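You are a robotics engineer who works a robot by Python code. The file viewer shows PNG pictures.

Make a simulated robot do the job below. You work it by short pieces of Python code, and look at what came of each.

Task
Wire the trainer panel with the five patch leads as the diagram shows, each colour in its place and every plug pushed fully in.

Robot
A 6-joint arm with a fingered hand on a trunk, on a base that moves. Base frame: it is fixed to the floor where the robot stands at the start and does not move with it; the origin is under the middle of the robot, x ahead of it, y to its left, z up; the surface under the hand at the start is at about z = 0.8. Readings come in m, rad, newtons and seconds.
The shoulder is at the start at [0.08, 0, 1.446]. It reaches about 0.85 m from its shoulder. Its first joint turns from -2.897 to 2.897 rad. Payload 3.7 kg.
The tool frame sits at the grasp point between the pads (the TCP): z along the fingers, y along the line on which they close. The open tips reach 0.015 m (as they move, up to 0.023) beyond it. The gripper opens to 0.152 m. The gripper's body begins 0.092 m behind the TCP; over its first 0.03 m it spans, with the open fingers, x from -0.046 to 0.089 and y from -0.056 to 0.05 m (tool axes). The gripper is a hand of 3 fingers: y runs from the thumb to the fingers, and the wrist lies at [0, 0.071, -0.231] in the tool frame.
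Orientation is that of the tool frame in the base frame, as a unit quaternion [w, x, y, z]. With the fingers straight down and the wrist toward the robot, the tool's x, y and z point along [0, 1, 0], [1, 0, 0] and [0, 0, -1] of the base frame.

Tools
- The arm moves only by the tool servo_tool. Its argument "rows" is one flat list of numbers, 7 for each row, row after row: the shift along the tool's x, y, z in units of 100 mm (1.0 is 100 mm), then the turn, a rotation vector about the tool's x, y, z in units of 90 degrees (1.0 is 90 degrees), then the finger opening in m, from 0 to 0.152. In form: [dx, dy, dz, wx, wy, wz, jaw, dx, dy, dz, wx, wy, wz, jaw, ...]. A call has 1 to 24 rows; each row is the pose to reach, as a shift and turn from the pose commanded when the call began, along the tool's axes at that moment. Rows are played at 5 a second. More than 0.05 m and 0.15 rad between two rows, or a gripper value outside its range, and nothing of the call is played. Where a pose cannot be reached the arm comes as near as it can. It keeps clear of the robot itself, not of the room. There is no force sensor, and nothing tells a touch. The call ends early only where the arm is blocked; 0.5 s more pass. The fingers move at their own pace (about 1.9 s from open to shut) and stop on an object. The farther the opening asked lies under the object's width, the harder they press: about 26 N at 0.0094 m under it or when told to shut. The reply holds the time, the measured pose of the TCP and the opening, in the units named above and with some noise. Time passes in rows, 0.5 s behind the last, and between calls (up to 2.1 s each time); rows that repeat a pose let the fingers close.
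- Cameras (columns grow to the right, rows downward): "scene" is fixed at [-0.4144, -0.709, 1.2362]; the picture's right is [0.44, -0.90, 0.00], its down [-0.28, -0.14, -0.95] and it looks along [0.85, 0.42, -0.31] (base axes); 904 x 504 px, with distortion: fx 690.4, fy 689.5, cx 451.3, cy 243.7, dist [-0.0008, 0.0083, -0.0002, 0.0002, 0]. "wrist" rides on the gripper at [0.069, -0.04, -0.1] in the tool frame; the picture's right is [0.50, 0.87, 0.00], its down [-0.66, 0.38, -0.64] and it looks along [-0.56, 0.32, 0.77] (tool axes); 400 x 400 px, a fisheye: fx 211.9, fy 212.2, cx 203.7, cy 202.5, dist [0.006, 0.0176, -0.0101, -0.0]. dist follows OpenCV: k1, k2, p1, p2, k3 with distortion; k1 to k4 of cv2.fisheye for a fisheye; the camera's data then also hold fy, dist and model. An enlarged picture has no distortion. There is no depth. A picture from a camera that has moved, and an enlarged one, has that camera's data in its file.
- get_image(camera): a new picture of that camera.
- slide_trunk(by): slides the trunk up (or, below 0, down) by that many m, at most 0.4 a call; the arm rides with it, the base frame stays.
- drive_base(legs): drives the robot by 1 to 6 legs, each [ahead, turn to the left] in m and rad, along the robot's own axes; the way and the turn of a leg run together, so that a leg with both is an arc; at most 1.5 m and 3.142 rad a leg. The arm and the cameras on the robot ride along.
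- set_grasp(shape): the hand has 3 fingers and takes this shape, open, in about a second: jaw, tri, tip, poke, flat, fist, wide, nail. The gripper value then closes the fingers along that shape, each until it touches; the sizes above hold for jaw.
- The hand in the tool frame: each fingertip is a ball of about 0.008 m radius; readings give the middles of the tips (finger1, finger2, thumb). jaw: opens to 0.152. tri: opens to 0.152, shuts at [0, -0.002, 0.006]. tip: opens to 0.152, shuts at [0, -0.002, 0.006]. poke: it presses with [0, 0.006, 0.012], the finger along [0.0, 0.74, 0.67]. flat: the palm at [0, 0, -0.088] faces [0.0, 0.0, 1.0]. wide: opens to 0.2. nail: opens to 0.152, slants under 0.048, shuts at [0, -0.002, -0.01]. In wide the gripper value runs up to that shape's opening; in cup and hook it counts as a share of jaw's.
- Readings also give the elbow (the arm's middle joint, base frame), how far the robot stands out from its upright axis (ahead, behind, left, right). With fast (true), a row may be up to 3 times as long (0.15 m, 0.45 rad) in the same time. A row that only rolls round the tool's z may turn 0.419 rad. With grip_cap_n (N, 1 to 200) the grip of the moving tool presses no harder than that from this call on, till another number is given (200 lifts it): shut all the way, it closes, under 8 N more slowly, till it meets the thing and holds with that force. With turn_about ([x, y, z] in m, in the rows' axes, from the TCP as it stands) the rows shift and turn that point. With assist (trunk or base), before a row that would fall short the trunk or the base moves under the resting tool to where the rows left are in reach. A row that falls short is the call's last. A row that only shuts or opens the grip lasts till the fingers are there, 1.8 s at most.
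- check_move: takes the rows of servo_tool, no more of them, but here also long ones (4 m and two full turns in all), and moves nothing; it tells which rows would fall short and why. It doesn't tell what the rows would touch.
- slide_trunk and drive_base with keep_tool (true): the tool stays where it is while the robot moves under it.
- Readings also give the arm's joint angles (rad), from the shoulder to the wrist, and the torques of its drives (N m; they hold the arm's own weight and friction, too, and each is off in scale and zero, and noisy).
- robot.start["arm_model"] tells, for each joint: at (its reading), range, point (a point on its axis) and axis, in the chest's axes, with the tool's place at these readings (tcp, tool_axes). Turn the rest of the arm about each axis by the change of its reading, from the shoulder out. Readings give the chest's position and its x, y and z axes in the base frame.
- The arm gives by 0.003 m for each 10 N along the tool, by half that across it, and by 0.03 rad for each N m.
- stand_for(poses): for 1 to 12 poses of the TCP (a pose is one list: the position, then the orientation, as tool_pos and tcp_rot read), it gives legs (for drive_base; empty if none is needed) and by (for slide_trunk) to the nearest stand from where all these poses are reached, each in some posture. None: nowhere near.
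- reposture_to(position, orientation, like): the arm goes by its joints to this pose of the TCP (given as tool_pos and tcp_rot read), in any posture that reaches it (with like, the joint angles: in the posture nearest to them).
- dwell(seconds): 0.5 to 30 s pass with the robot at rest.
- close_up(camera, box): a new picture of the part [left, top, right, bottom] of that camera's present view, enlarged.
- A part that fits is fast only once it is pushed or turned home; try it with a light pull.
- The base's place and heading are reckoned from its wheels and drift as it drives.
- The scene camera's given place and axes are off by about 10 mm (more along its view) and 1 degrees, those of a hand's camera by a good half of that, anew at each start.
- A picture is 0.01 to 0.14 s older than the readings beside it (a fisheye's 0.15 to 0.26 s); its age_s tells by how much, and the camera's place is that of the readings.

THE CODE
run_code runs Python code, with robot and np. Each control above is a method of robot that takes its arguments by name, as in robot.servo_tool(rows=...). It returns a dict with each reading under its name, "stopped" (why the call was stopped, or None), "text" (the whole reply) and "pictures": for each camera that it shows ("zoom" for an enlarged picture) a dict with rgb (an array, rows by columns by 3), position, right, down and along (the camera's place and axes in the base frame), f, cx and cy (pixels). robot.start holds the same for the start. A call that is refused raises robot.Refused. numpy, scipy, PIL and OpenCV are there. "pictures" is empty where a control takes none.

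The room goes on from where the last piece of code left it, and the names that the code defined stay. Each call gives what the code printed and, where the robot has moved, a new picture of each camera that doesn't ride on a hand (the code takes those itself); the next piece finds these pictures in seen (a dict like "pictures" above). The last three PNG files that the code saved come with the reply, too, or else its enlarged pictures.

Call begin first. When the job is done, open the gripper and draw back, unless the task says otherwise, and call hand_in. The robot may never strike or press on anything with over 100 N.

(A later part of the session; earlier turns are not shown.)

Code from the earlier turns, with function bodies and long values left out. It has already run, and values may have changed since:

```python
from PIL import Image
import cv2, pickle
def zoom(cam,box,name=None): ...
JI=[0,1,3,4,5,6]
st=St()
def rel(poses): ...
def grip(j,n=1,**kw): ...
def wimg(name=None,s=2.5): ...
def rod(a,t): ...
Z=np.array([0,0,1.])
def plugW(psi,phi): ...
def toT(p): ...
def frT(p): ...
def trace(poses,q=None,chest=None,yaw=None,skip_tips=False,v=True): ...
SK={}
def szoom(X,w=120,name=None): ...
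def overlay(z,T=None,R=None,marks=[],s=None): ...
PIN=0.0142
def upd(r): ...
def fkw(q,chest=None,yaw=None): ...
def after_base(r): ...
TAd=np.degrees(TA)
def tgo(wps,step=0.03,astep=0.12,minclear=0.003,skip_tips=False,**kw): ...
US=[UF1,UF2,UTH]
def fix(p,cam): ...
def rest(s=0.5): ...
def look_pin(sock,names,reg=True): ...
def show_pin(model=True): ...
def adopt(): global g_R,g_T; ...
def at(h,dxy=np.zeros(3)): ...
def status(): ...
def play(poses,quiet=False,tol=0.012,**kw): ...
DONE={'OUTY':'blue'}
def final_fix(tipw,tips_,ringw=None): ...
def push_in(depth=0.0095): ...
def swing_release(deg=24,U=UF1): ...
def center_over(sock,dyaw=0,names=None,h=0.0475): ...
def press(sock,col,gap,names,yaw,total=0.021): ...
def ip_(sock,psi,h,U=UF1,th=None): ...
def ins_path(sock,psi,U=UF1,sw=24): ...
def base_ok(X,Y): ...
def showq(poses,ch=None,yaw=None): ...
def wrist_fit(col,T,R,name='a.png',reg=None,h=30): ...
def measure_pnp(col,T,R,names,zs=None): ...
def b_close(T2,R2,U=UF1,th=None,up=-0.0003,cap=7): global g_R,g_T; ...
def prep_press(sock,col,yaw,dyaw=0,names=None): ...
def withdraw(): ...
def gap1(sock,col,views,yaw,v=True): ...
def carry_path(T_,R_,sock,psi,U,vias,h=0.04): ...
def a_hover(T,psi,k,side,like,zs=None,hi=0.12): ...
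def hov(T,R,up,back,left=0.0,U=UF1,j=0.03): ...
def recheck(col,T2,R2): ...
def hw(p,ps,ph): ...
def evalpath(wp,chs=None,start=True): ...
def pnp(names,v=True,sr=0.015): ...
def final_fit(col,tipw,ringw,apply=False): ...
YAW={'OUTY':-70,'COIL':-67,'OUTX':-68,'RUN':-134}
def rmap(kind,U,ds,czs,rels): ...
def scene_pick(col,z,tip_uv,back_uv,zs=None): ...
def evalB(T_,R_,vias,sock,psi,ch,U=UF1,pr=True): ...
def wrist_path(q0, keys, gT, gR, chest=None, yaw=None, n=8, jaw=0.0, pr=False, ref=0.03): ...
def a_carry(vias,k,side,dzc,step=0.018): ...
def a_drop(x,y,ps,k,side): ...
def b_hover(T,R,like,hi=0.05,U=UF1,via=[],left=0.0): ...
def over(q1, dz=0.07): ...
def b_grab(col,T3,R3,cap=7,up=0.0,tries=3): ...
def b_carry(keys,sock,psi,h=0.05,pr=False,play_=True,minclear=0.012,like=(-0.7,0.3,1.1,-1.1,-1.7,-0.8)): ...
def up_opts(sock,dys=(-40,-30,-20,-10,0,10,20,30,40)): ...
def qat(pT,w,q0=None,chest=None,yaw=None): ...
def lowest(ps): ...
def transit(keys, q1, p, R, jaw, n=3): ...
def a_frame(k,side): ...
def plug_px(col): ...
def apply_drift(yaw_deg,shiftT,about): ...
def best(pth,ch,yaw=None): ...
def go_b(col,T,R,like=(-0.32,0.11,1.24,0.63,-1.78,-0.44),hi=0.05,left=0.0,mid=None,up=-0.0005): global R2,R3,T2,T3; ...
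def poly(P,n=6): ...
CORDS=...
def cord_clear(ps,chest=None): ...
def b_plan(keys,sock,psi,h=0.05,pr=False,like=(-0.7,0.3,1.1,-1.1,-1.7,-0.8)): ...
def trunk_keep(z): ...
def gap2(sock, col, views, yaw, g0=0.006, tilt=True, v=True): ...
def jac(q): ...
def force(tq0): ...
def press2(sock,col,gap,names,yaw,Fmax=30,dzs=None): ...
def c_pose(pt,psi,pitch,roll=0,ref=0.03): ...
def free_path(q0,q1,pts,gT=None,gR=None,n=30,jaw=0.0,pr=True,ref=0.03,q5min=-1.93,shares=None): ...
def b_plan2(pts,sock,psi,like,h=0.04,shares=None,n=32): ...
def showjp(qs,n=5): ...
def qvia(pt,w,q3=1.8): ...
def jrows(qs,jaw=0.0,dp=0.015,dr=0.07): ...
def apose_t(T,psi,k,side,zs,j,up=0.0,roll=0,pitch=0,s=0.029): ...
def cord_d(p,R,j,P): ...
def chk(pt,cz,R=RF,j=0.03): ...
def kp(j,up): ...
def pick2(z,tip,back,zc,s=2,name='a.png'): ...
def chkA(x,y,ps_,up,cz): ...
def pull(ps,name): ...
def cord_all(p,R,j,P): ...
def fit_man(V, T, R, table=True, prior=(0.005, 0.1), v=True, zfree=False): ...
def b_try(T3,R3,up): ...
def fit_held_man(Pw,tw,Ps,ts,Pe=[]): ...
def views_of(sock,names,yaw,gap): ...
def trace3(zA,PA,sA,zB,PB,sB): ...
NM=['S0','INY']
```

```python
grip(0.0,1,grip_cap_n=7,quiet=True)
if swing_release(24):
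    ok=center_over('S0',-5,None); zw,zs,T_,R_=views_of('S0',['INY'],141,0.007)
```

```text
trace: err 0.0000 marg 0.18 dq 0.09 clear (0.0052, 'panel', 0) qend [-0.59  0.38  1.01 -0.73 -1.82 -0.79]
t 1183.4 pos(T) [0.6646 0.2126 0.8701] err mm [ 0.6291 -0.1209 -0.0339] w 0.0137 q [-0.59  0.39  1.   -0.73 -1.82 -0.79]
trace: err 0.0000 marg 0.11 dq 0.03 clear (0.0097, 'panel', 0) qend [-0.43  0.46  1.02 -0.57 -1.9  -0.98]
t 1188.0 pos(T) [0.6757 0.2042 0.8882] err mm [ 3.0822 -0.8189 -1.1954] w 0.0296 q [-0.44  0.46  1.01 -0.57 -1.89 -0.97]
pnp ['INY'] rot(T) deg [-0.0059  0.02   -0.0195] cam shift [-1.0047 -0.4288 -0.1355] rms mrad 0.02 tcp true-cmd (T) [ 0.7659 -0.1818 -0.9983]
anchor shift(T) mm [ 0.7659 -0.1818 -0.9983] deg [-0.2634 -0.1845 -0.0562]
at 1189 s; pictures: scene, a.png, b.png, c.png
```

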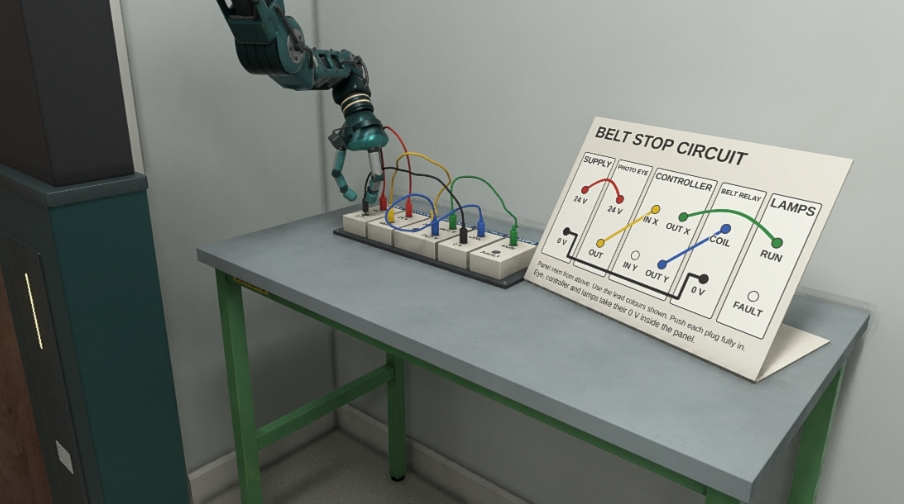

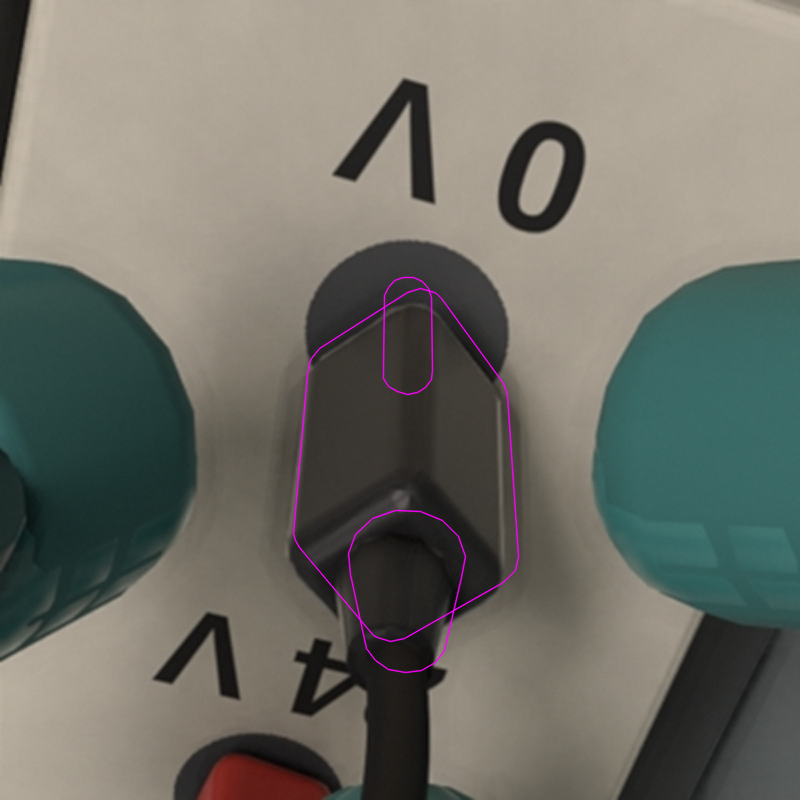

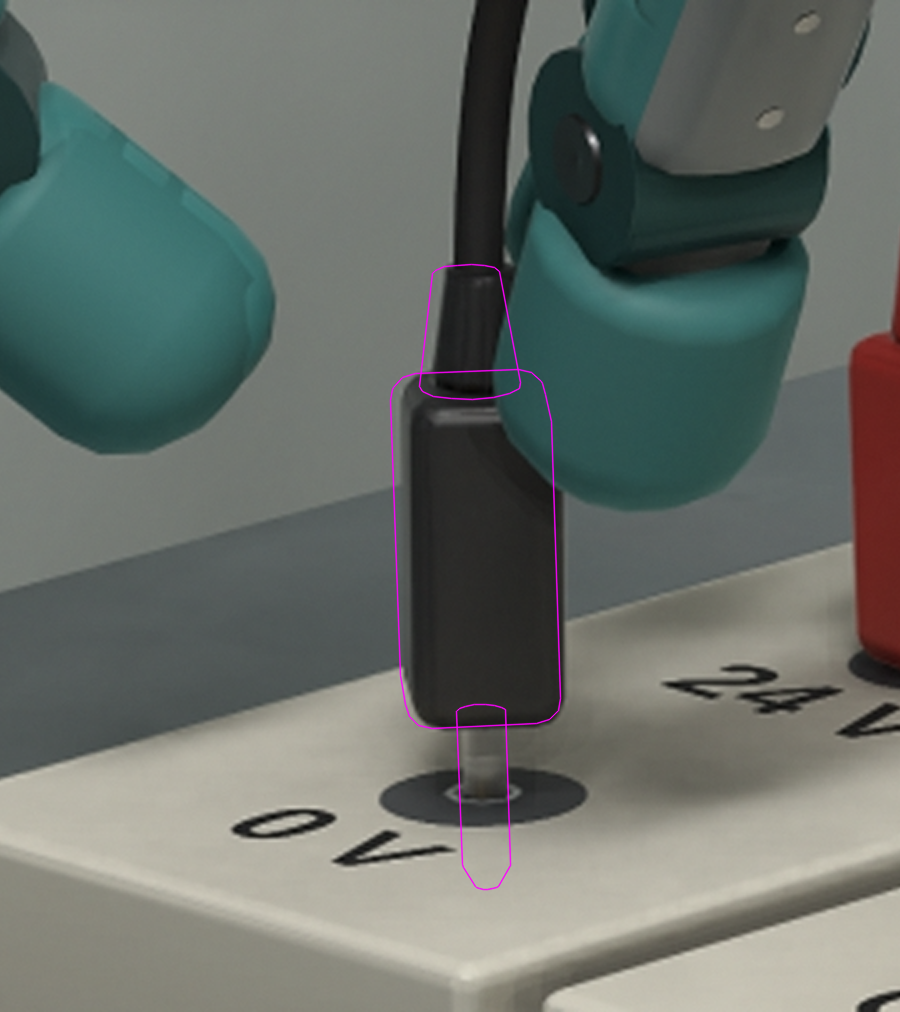

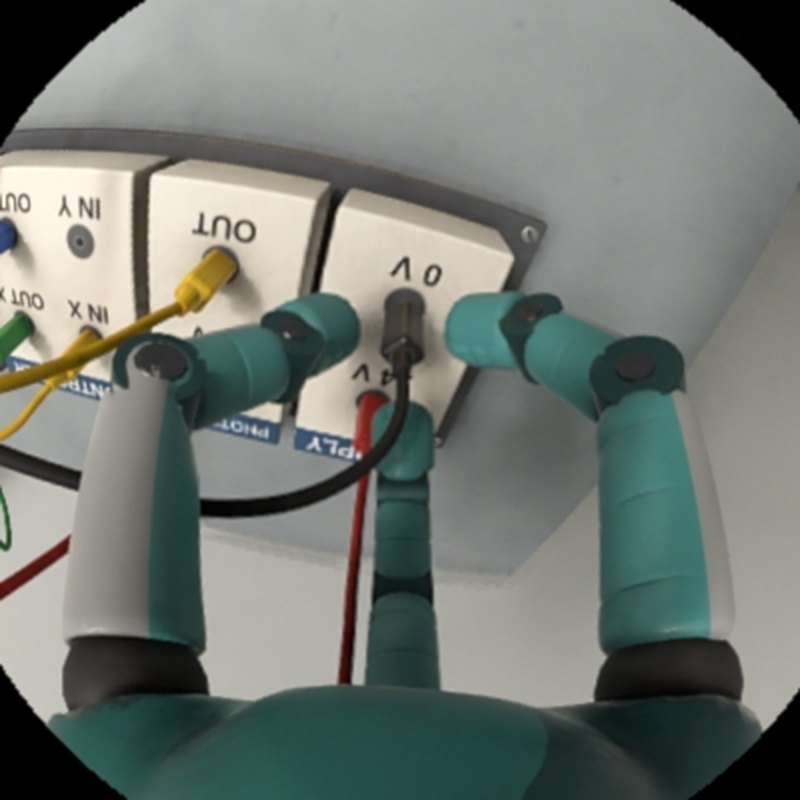

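```python
g=press2('S0','black',0.007,['INY'],145,Fmax=30); print(g)
zs=szoom(SK['S0']+Z*0.02,70); Image.fromarray(overlay(zs,SK['S0']+Z*(0.0007-PIN),plugW(145+TAd,90),s=2)[:,454:1354]).save('b.png')
```

```text
pnp ['INY'] rot(T) deg [-0.0026  0.0074 -0.0073] cam shift [-0.3704 -0.1695 -0.0409] rms mrad 0.01 tcp true-cmd (T) [ 0.2113  0.267  -0.2386]
anchor shift(T) mm [ 0.2113  0.267  -0.2386] deg [-0.0026 -0.0453 -0.0038]
tips [ 6.3  2.5  5.7 -8.8  4.9  6.7 -0.4 -8.5  5.8]
  cmd 3.0 down 0.4 side [ 0.1 -0.3] F [0.1 0.6 6.3]
  cmd 7.0 down 1.3 side [0.3 1.4] F [-0.1 -1.   9.8]
  cmd 11.0 down 4.8 side [ 0.9 -0.3] F [-0.4 -0.1  9.5]
  cmd 15.0 down 5.9 side [-0.   0.8] F [-1.6  0.4 17.3]
  cmd 19.0 down 6.2 side [-0.1  0.9] F [-3.3  0.9 23. ]
  cmd 23.0 down 6.3 side [-0.1  0.9] F [-3.7  2.1 28.1]
  cmd 27.0 down 6.4 side [-0.7  1.6] F [-4.2  1.7 35.8]
pnp ['INY'] rot(T) deg [ 0.0049  0.0227 -0.0161] cam shift [-0.9848 -0.0799 -0.4107] rms mrad 0.02 tcp true-cmd (T) [-0.4414  0.4544 -0.1889]
S0 black gap -0.66 yaw 139 top leans (T) deg [ 0.4 -1. ] n [18, 106] rms 0.25
-0.0006569520668749133
at 1202 s; pictures: scene, a.png, b.png
```

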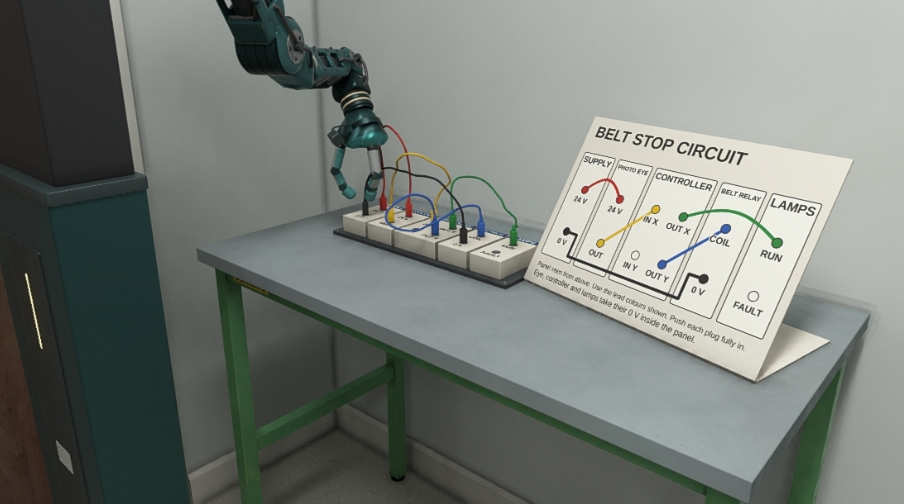

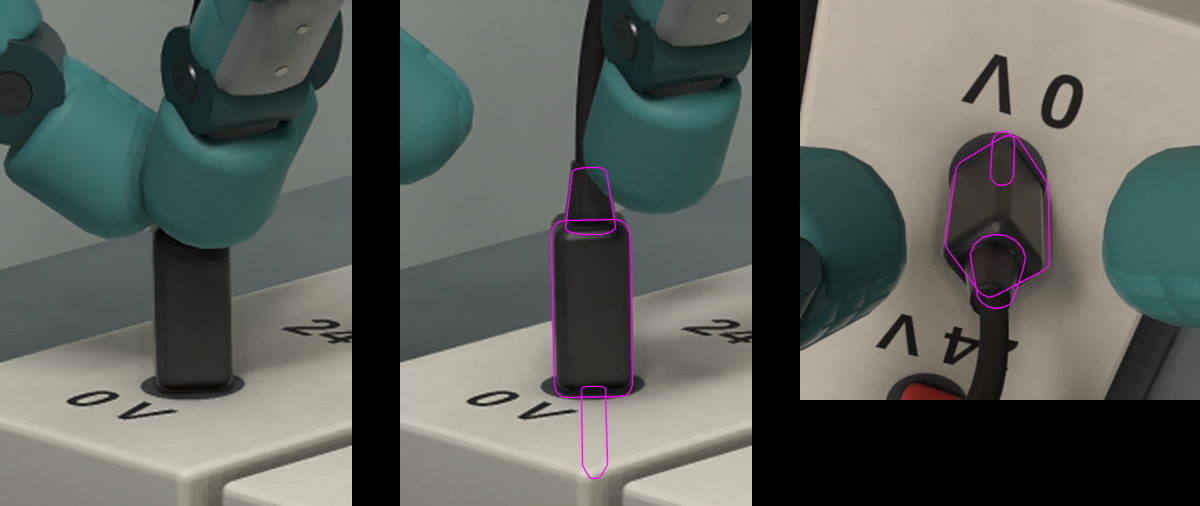

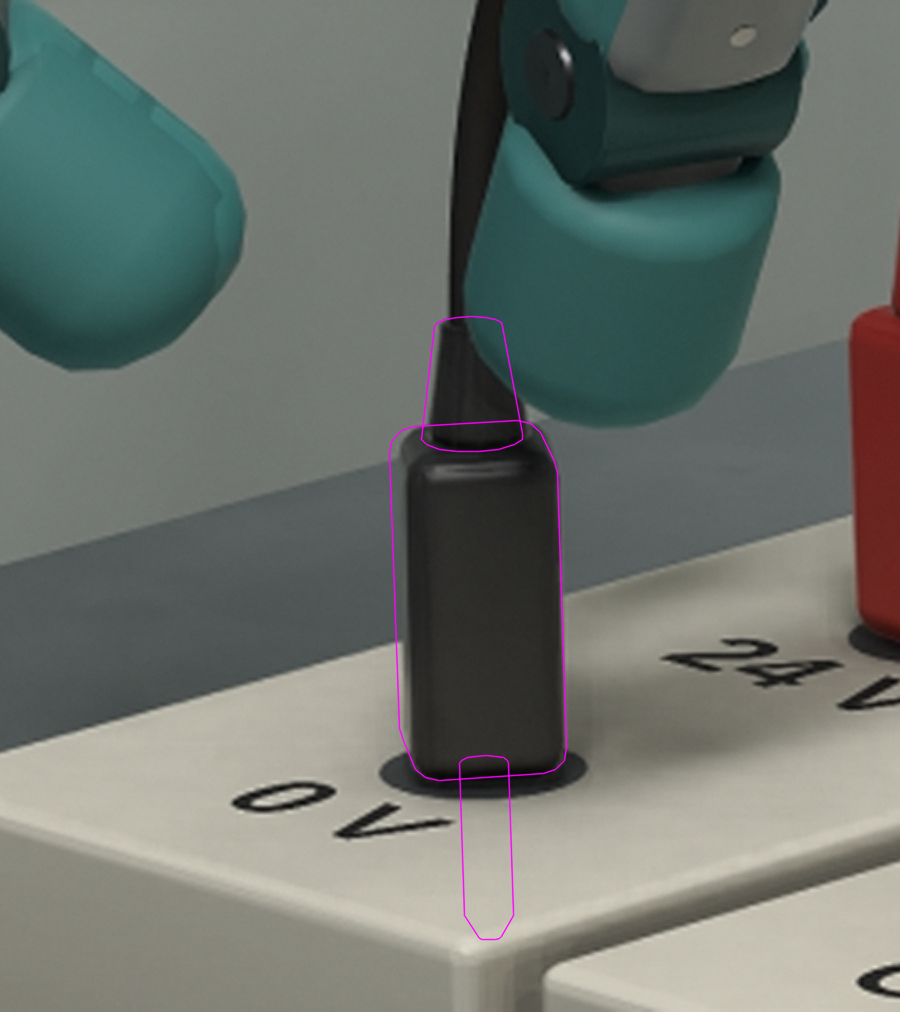

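```python
DONE['S0']='black'; YAW['S0']=143
R1=rod(frT([0.6,0.8,0]),np.radians(-16))@st.R; R2_=rod(Z,np.radians(22))@R1; print(toT(R1[:,2]))
ok=tgo([(st.p+Z*0.008,st.R,0.05),(st.p+Z*0.018+frT([-0.022,0.02,0]),rod(frT([0.6,0.8,0]),np.radians(-6))@st.R,0.05),(st.p+Z*0.04+frT([-0.06,0.055,0]),R2_,0.05),(st.p+Z*0.06+frT([-0.13,0.09,0]),rod(Z,np.radians(12))@R2_,0.05)],step=0.01)
rest(); szoom(frT([0.70,0.05,0.91]),260,'a.png'); wimg('b.png',2)
```

```text
[ 0.2247 -0.1688 -0.9597]
trace: err 0.0154 marg 0.00 dq 0.07 clear (0.0431, 'panel', 0) qend [-1.03  0.06  1.77 -0.88 -2.01 -1.15]
not played
at 1202 s; pictures: scene, a.png, b.png
```

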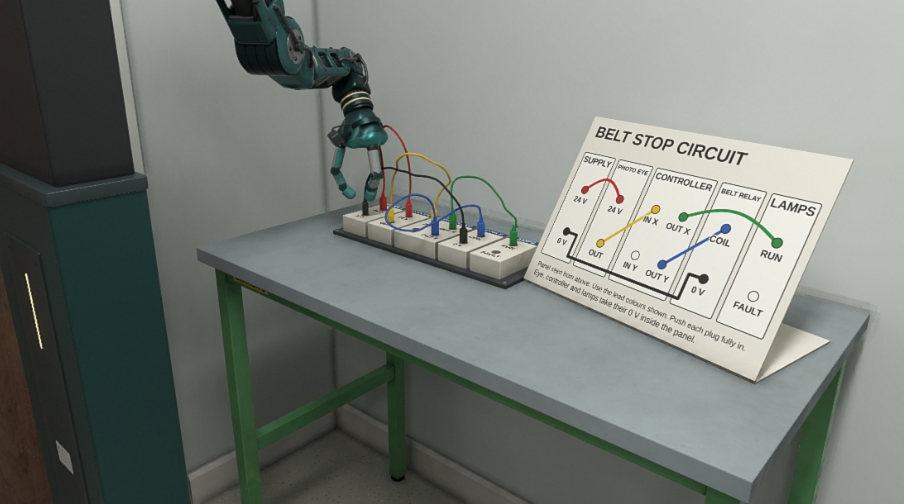

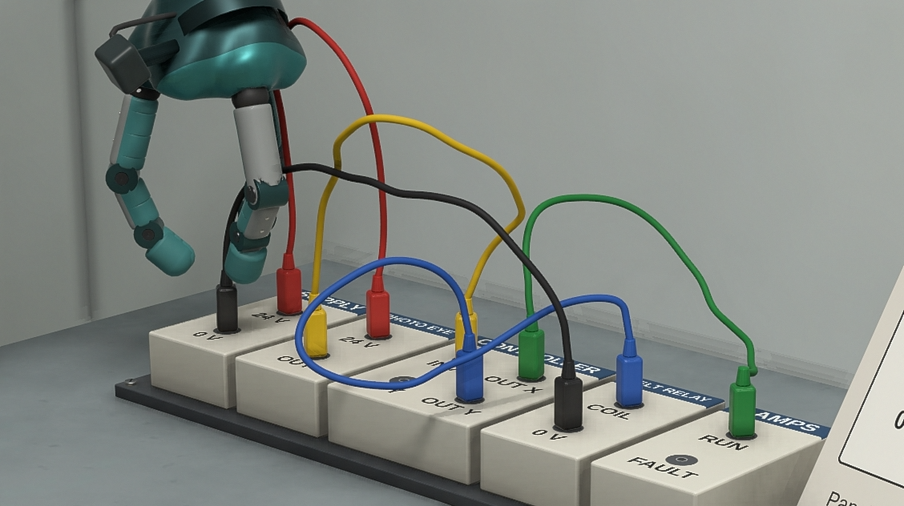

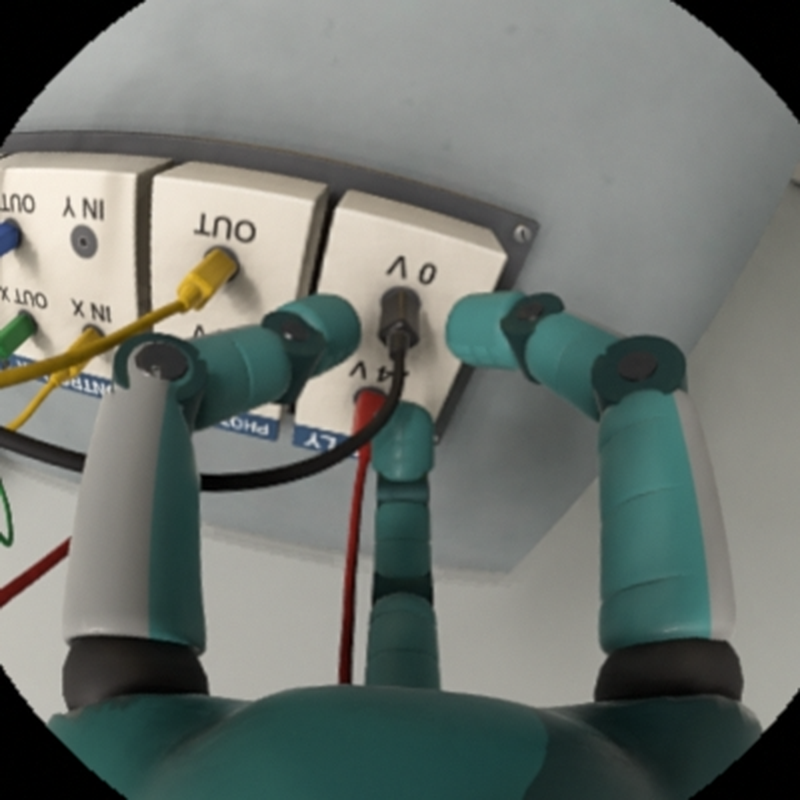

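```python
CORDS['black']=poly([(0.6725,0.204,0.84),(0.6725,0.204,0.90),(0.685,0.185,0.935),(0.68,0.14,0.955),(0.66,0.07,0.95),(0.665,0.0,0.945),(0.672,-0.04,0.91),(0.674,-0.053,0.84)])
grip(0.046,1,quiet=True); P0=toT(st.p); w0=st.q[JI][3:]; print(P0,w0)
q1=qat(P0+[-0.13,0.09,0.07],(-0.8,-1.8,-1.2)); p,R,_=fkw(q1)
ps=transit([(P0+[-0.022,0.02,0.014],(w0[0]-0.06,-1.92,w0[2]-0.02)),(P0+[-0.06,0.055,0.035],(-0.72,-1.9,-1.08))],q1,p,R,0.046)
if ps:
    cord_clear(ps); print(toT(R[:,2]),robot.check_move(rows=rel(ps))['text'])
    c=SK['S0']+Z*0.03
    for pp,RR,jj in ps[:8]: print(np.round([np.linalg.norm((pp+RR@(u*0.031+Z*0.006)-c)[:2]) for u in US],3),round(float(pp[2]),3))
```

```text
[0.6725 0.2042 0.8922] [-0.569 -1.913 -0.984]
trace: err 0.0001 marg 0.09 dq 0.14 clear (0.0383, 'panel', 0) qend [-0.99 -0.11  2.   -0.8  -1.8  -1.2 ]
rows 14 lowest points [[0.64, 0.23, 0.88], [0.64, 0.23, 0.88], [0.63, 0.24, 0.89], [0.63, 0.24, 0.89], [0.61, 0.25, 0.89], [0.6, 0.26, 0.9], [0.59, 0.27, 0.91], [0.57, 0.28, 0.92], [0.56, 0.28, 0.92], [0.54, 0.29, 0.93], [0.54, 0.29, 0.93], [0.52, 0.3, 0.94], [0.52, 0.3, 0.94], [0.52, 0.3, 0.94]]
   red (0.005, 'row', 0, 'sphere', 9, [0.72, 0.22, 0.95])
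   blue (0.121, 'row', 0, 'sphere', 15, [0.62, 0.04, 0.92])
   green (0.149, 'row', 0, 'sphere', 15, [0.74, 0.03, 0.94])
   yellow (0.029, 'row', 0, 'sphere', 15, [0.67, 0.13, 0.94])
   black (0.018, 'row', 0, 'sphere', 15, [0.68, 0.17, 0.94])
[ 0.3308  0.2113 -0.9198] every row is in reach
fingertips at the last pose, as now bent (base frame): [[0.575, 0.145, 0.948], [0.623, 0.156, 0.969], [0.611, 0.105, 0.958]]
[0.039 0.028 0.027] 0.896
[0.041 0.028 0.027] 0.898
[0.05  0.028 0.026] 0.902
[0.06  0.033 0.027] 0.906
[0.077 0.046 0.035] 0.913
[0.093 0.063 0.047] 0.92
[0.11  0.081 0.06 ] 0.927
[0.13  0.102 0.078] 0.936
at 1203 s; pictures: scene
```

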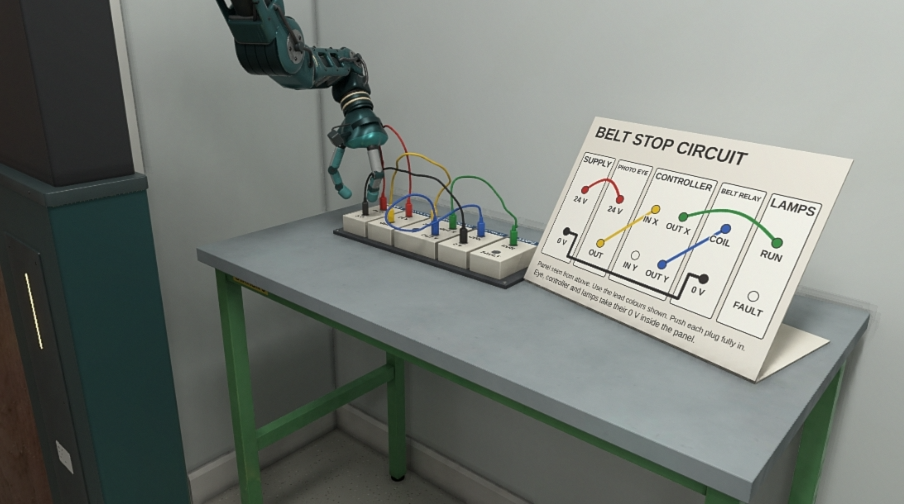

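```python
if ps and play(ps):
    rest(); szoom(frT([0.69,0.04,0.91]),260,'a.png')
    ims=[]
    for s in ('S24','P24','POUT','INX','OUTX','RUN','OUTY','COIL','S0','B0'):
        zs=szoom(SK[s]+Z*0.017,70); im=overlay(zs,SK[s]+Z*(0.0007-PIN),plugW(YAW[s]+TAd,90),s=1)[70:440,342:562].copy()
        cv2.putText(im,s,(4,22),cv2.FONT_HERSHEY_SIMPLEX,0.7,(255,255,255),2); ims.append(im)
    Image.fromarray(np.vstack([np.hstack(ims[:5]),np.hstack(ims[5:])])).save('b.png')
    fix(zoom('scene',[520,110,860,330],'c.png'),'scene')
```

```text
t 1206.0 pos(T) [0.5426 0.2953 0.9632] err mm [0.4331 1.0507 1.0046] w 0.0455 q [-0.99 -0.1   2.   -0.8  -1.81 -1.2 ]
at 1206 s; pictures: scene, a.png, b.png, c.png
```

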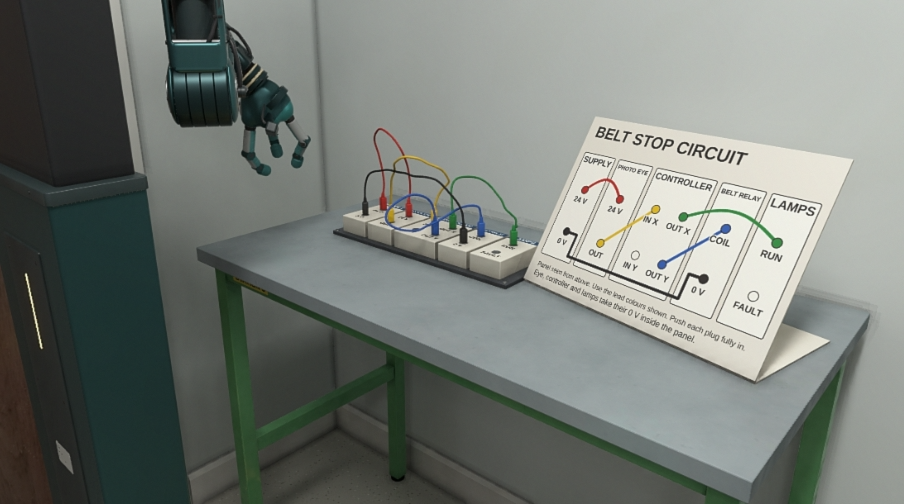

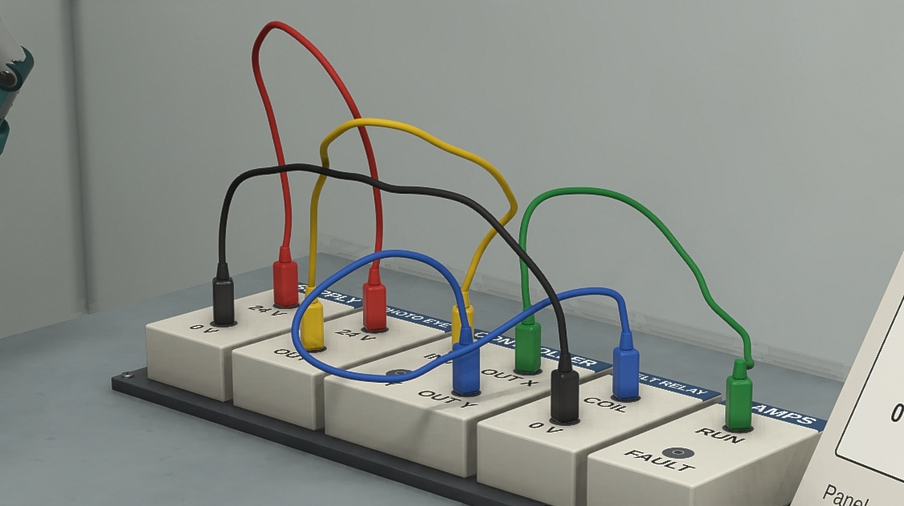

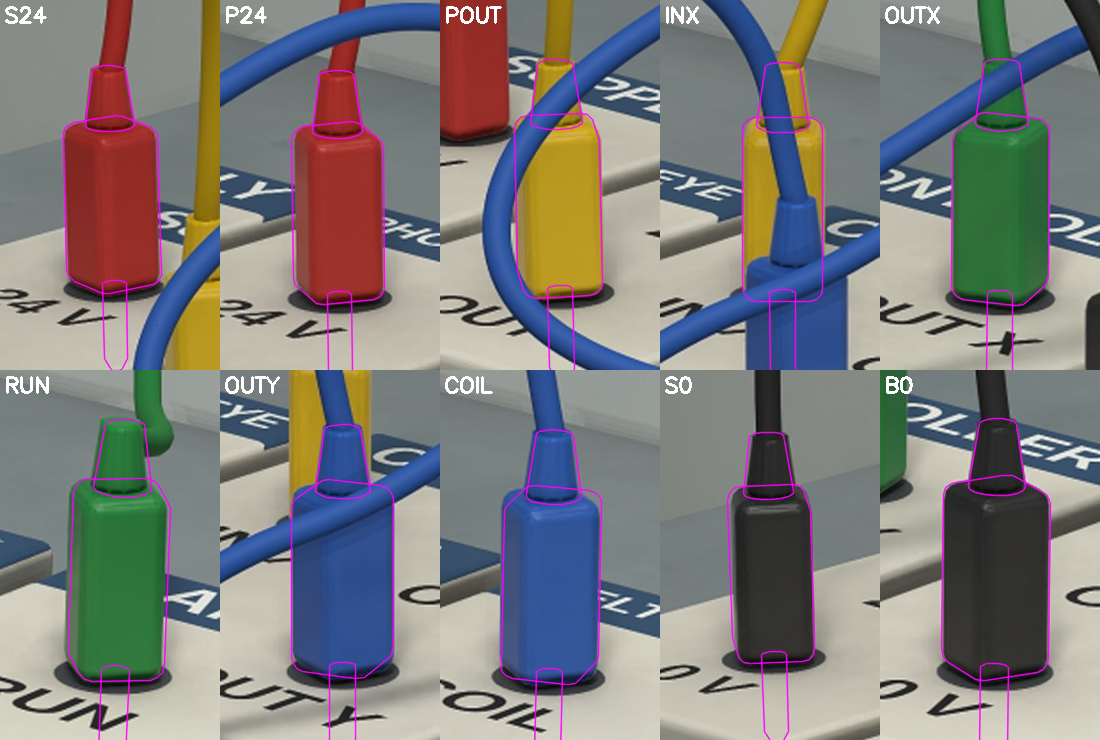

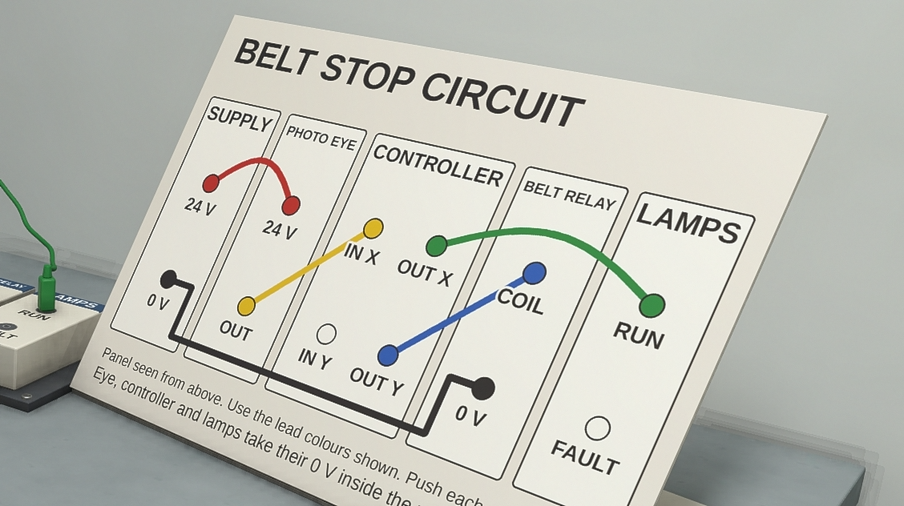

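```python
after_base(robot.drive_base(legs=[[-0.12,0]])); st.jaw=0.046; grip(0.152,2,grip_cap_n=200,quiet=True); r=robot.dwell(seconds=5); upd(r); print(r['width'],toT(st.mp))
szoom(frT([0.69,0.04,0.91]),260,'a.png'); ims=[]
for s in ('S24','P24','POUT','INX','OUTX','RUN','OUTY','COIL','S0','B0'):
    zs=szoom(SK[s]+Z*0.017,70); im=overlay(zs,SK[s]+Z*(0.0007-PIN),plugW(YAW[s]+TAd,90),s=1)[70:440,342:562].copy()
    cv2.putText(im,s,(4,22),cv2.FONT_HERSHEY_SIMPLEX,0.7,(255,255,255),2); ims.append(im)
Image.fromarray(np.vstack([np.hstack(ims[:5]),np.hstack(ims[5:])])).save('b.png')
s0=robot.start['pictures']['scene']['rgb']; s1=robot.get_image(camera='scene')['pictures']['scene']['rgb']
Image.fromarray(np.vstack([s0[90:420,180:890],s1[90:420,180:890]])).save('c.png')
```

```text
base(T) [0.0896 0.0933 0.    ] yaw_t -0.9 chest z 1.4689 tcp(T) [0.4249 0.2969 0.9617] stopped None
0.1515 [0.4218 0.2959 0.9627]
at 1215 s; pictures: scene, a.png, b.png, c.png
```

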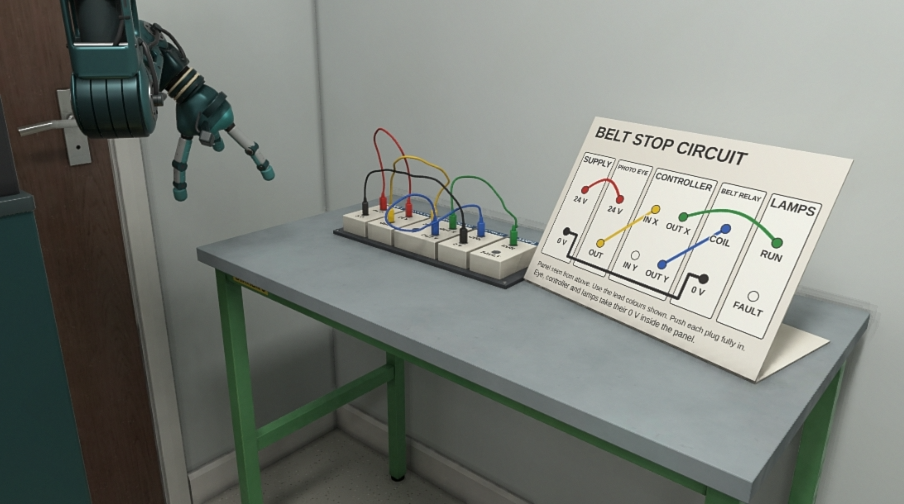

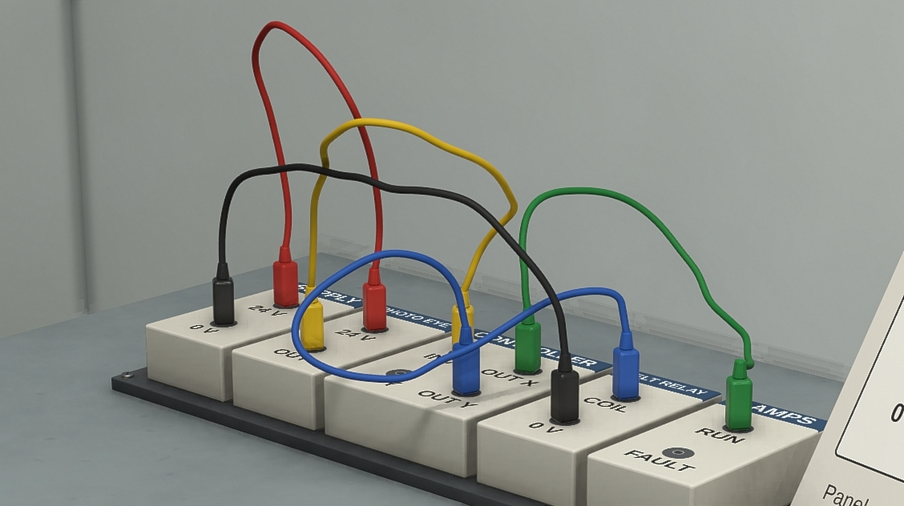

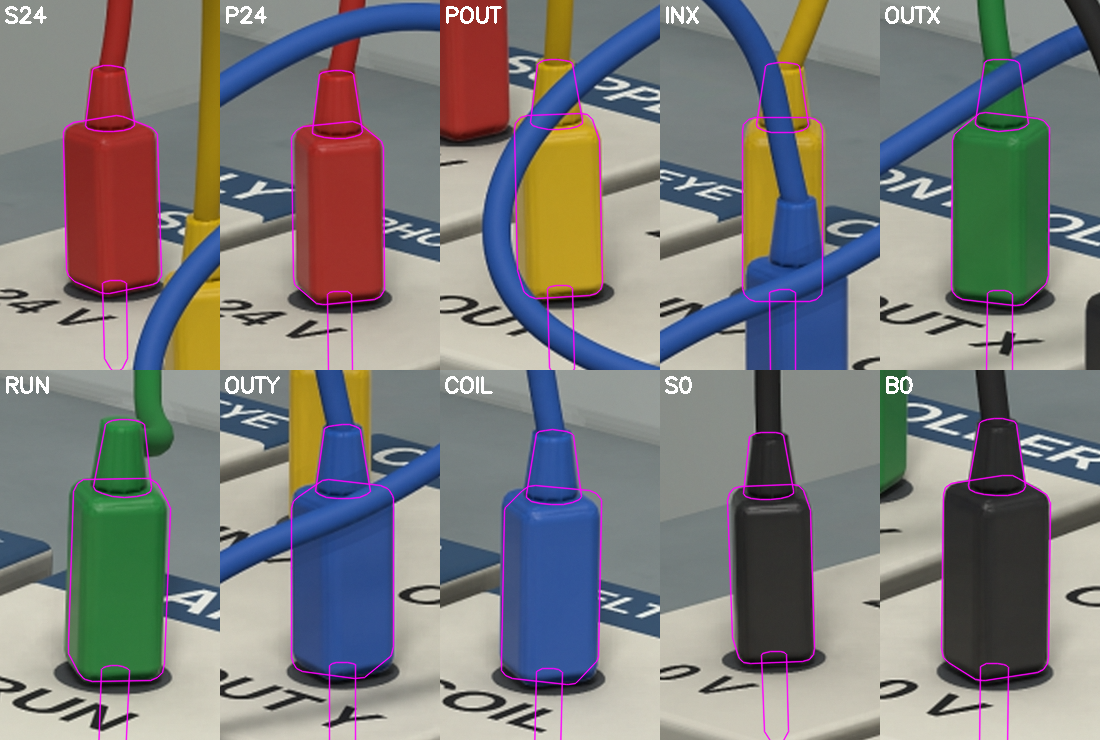

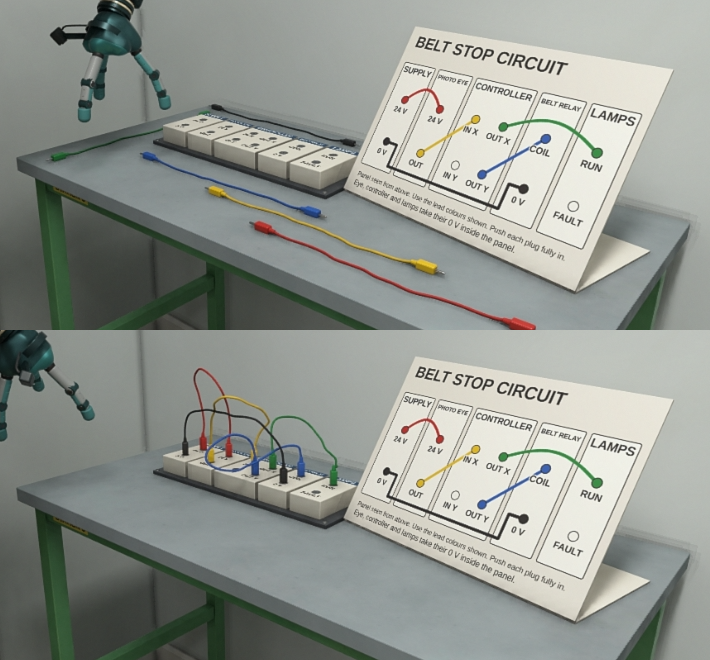

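Request:
hand_in()

```text
Handed in.
```

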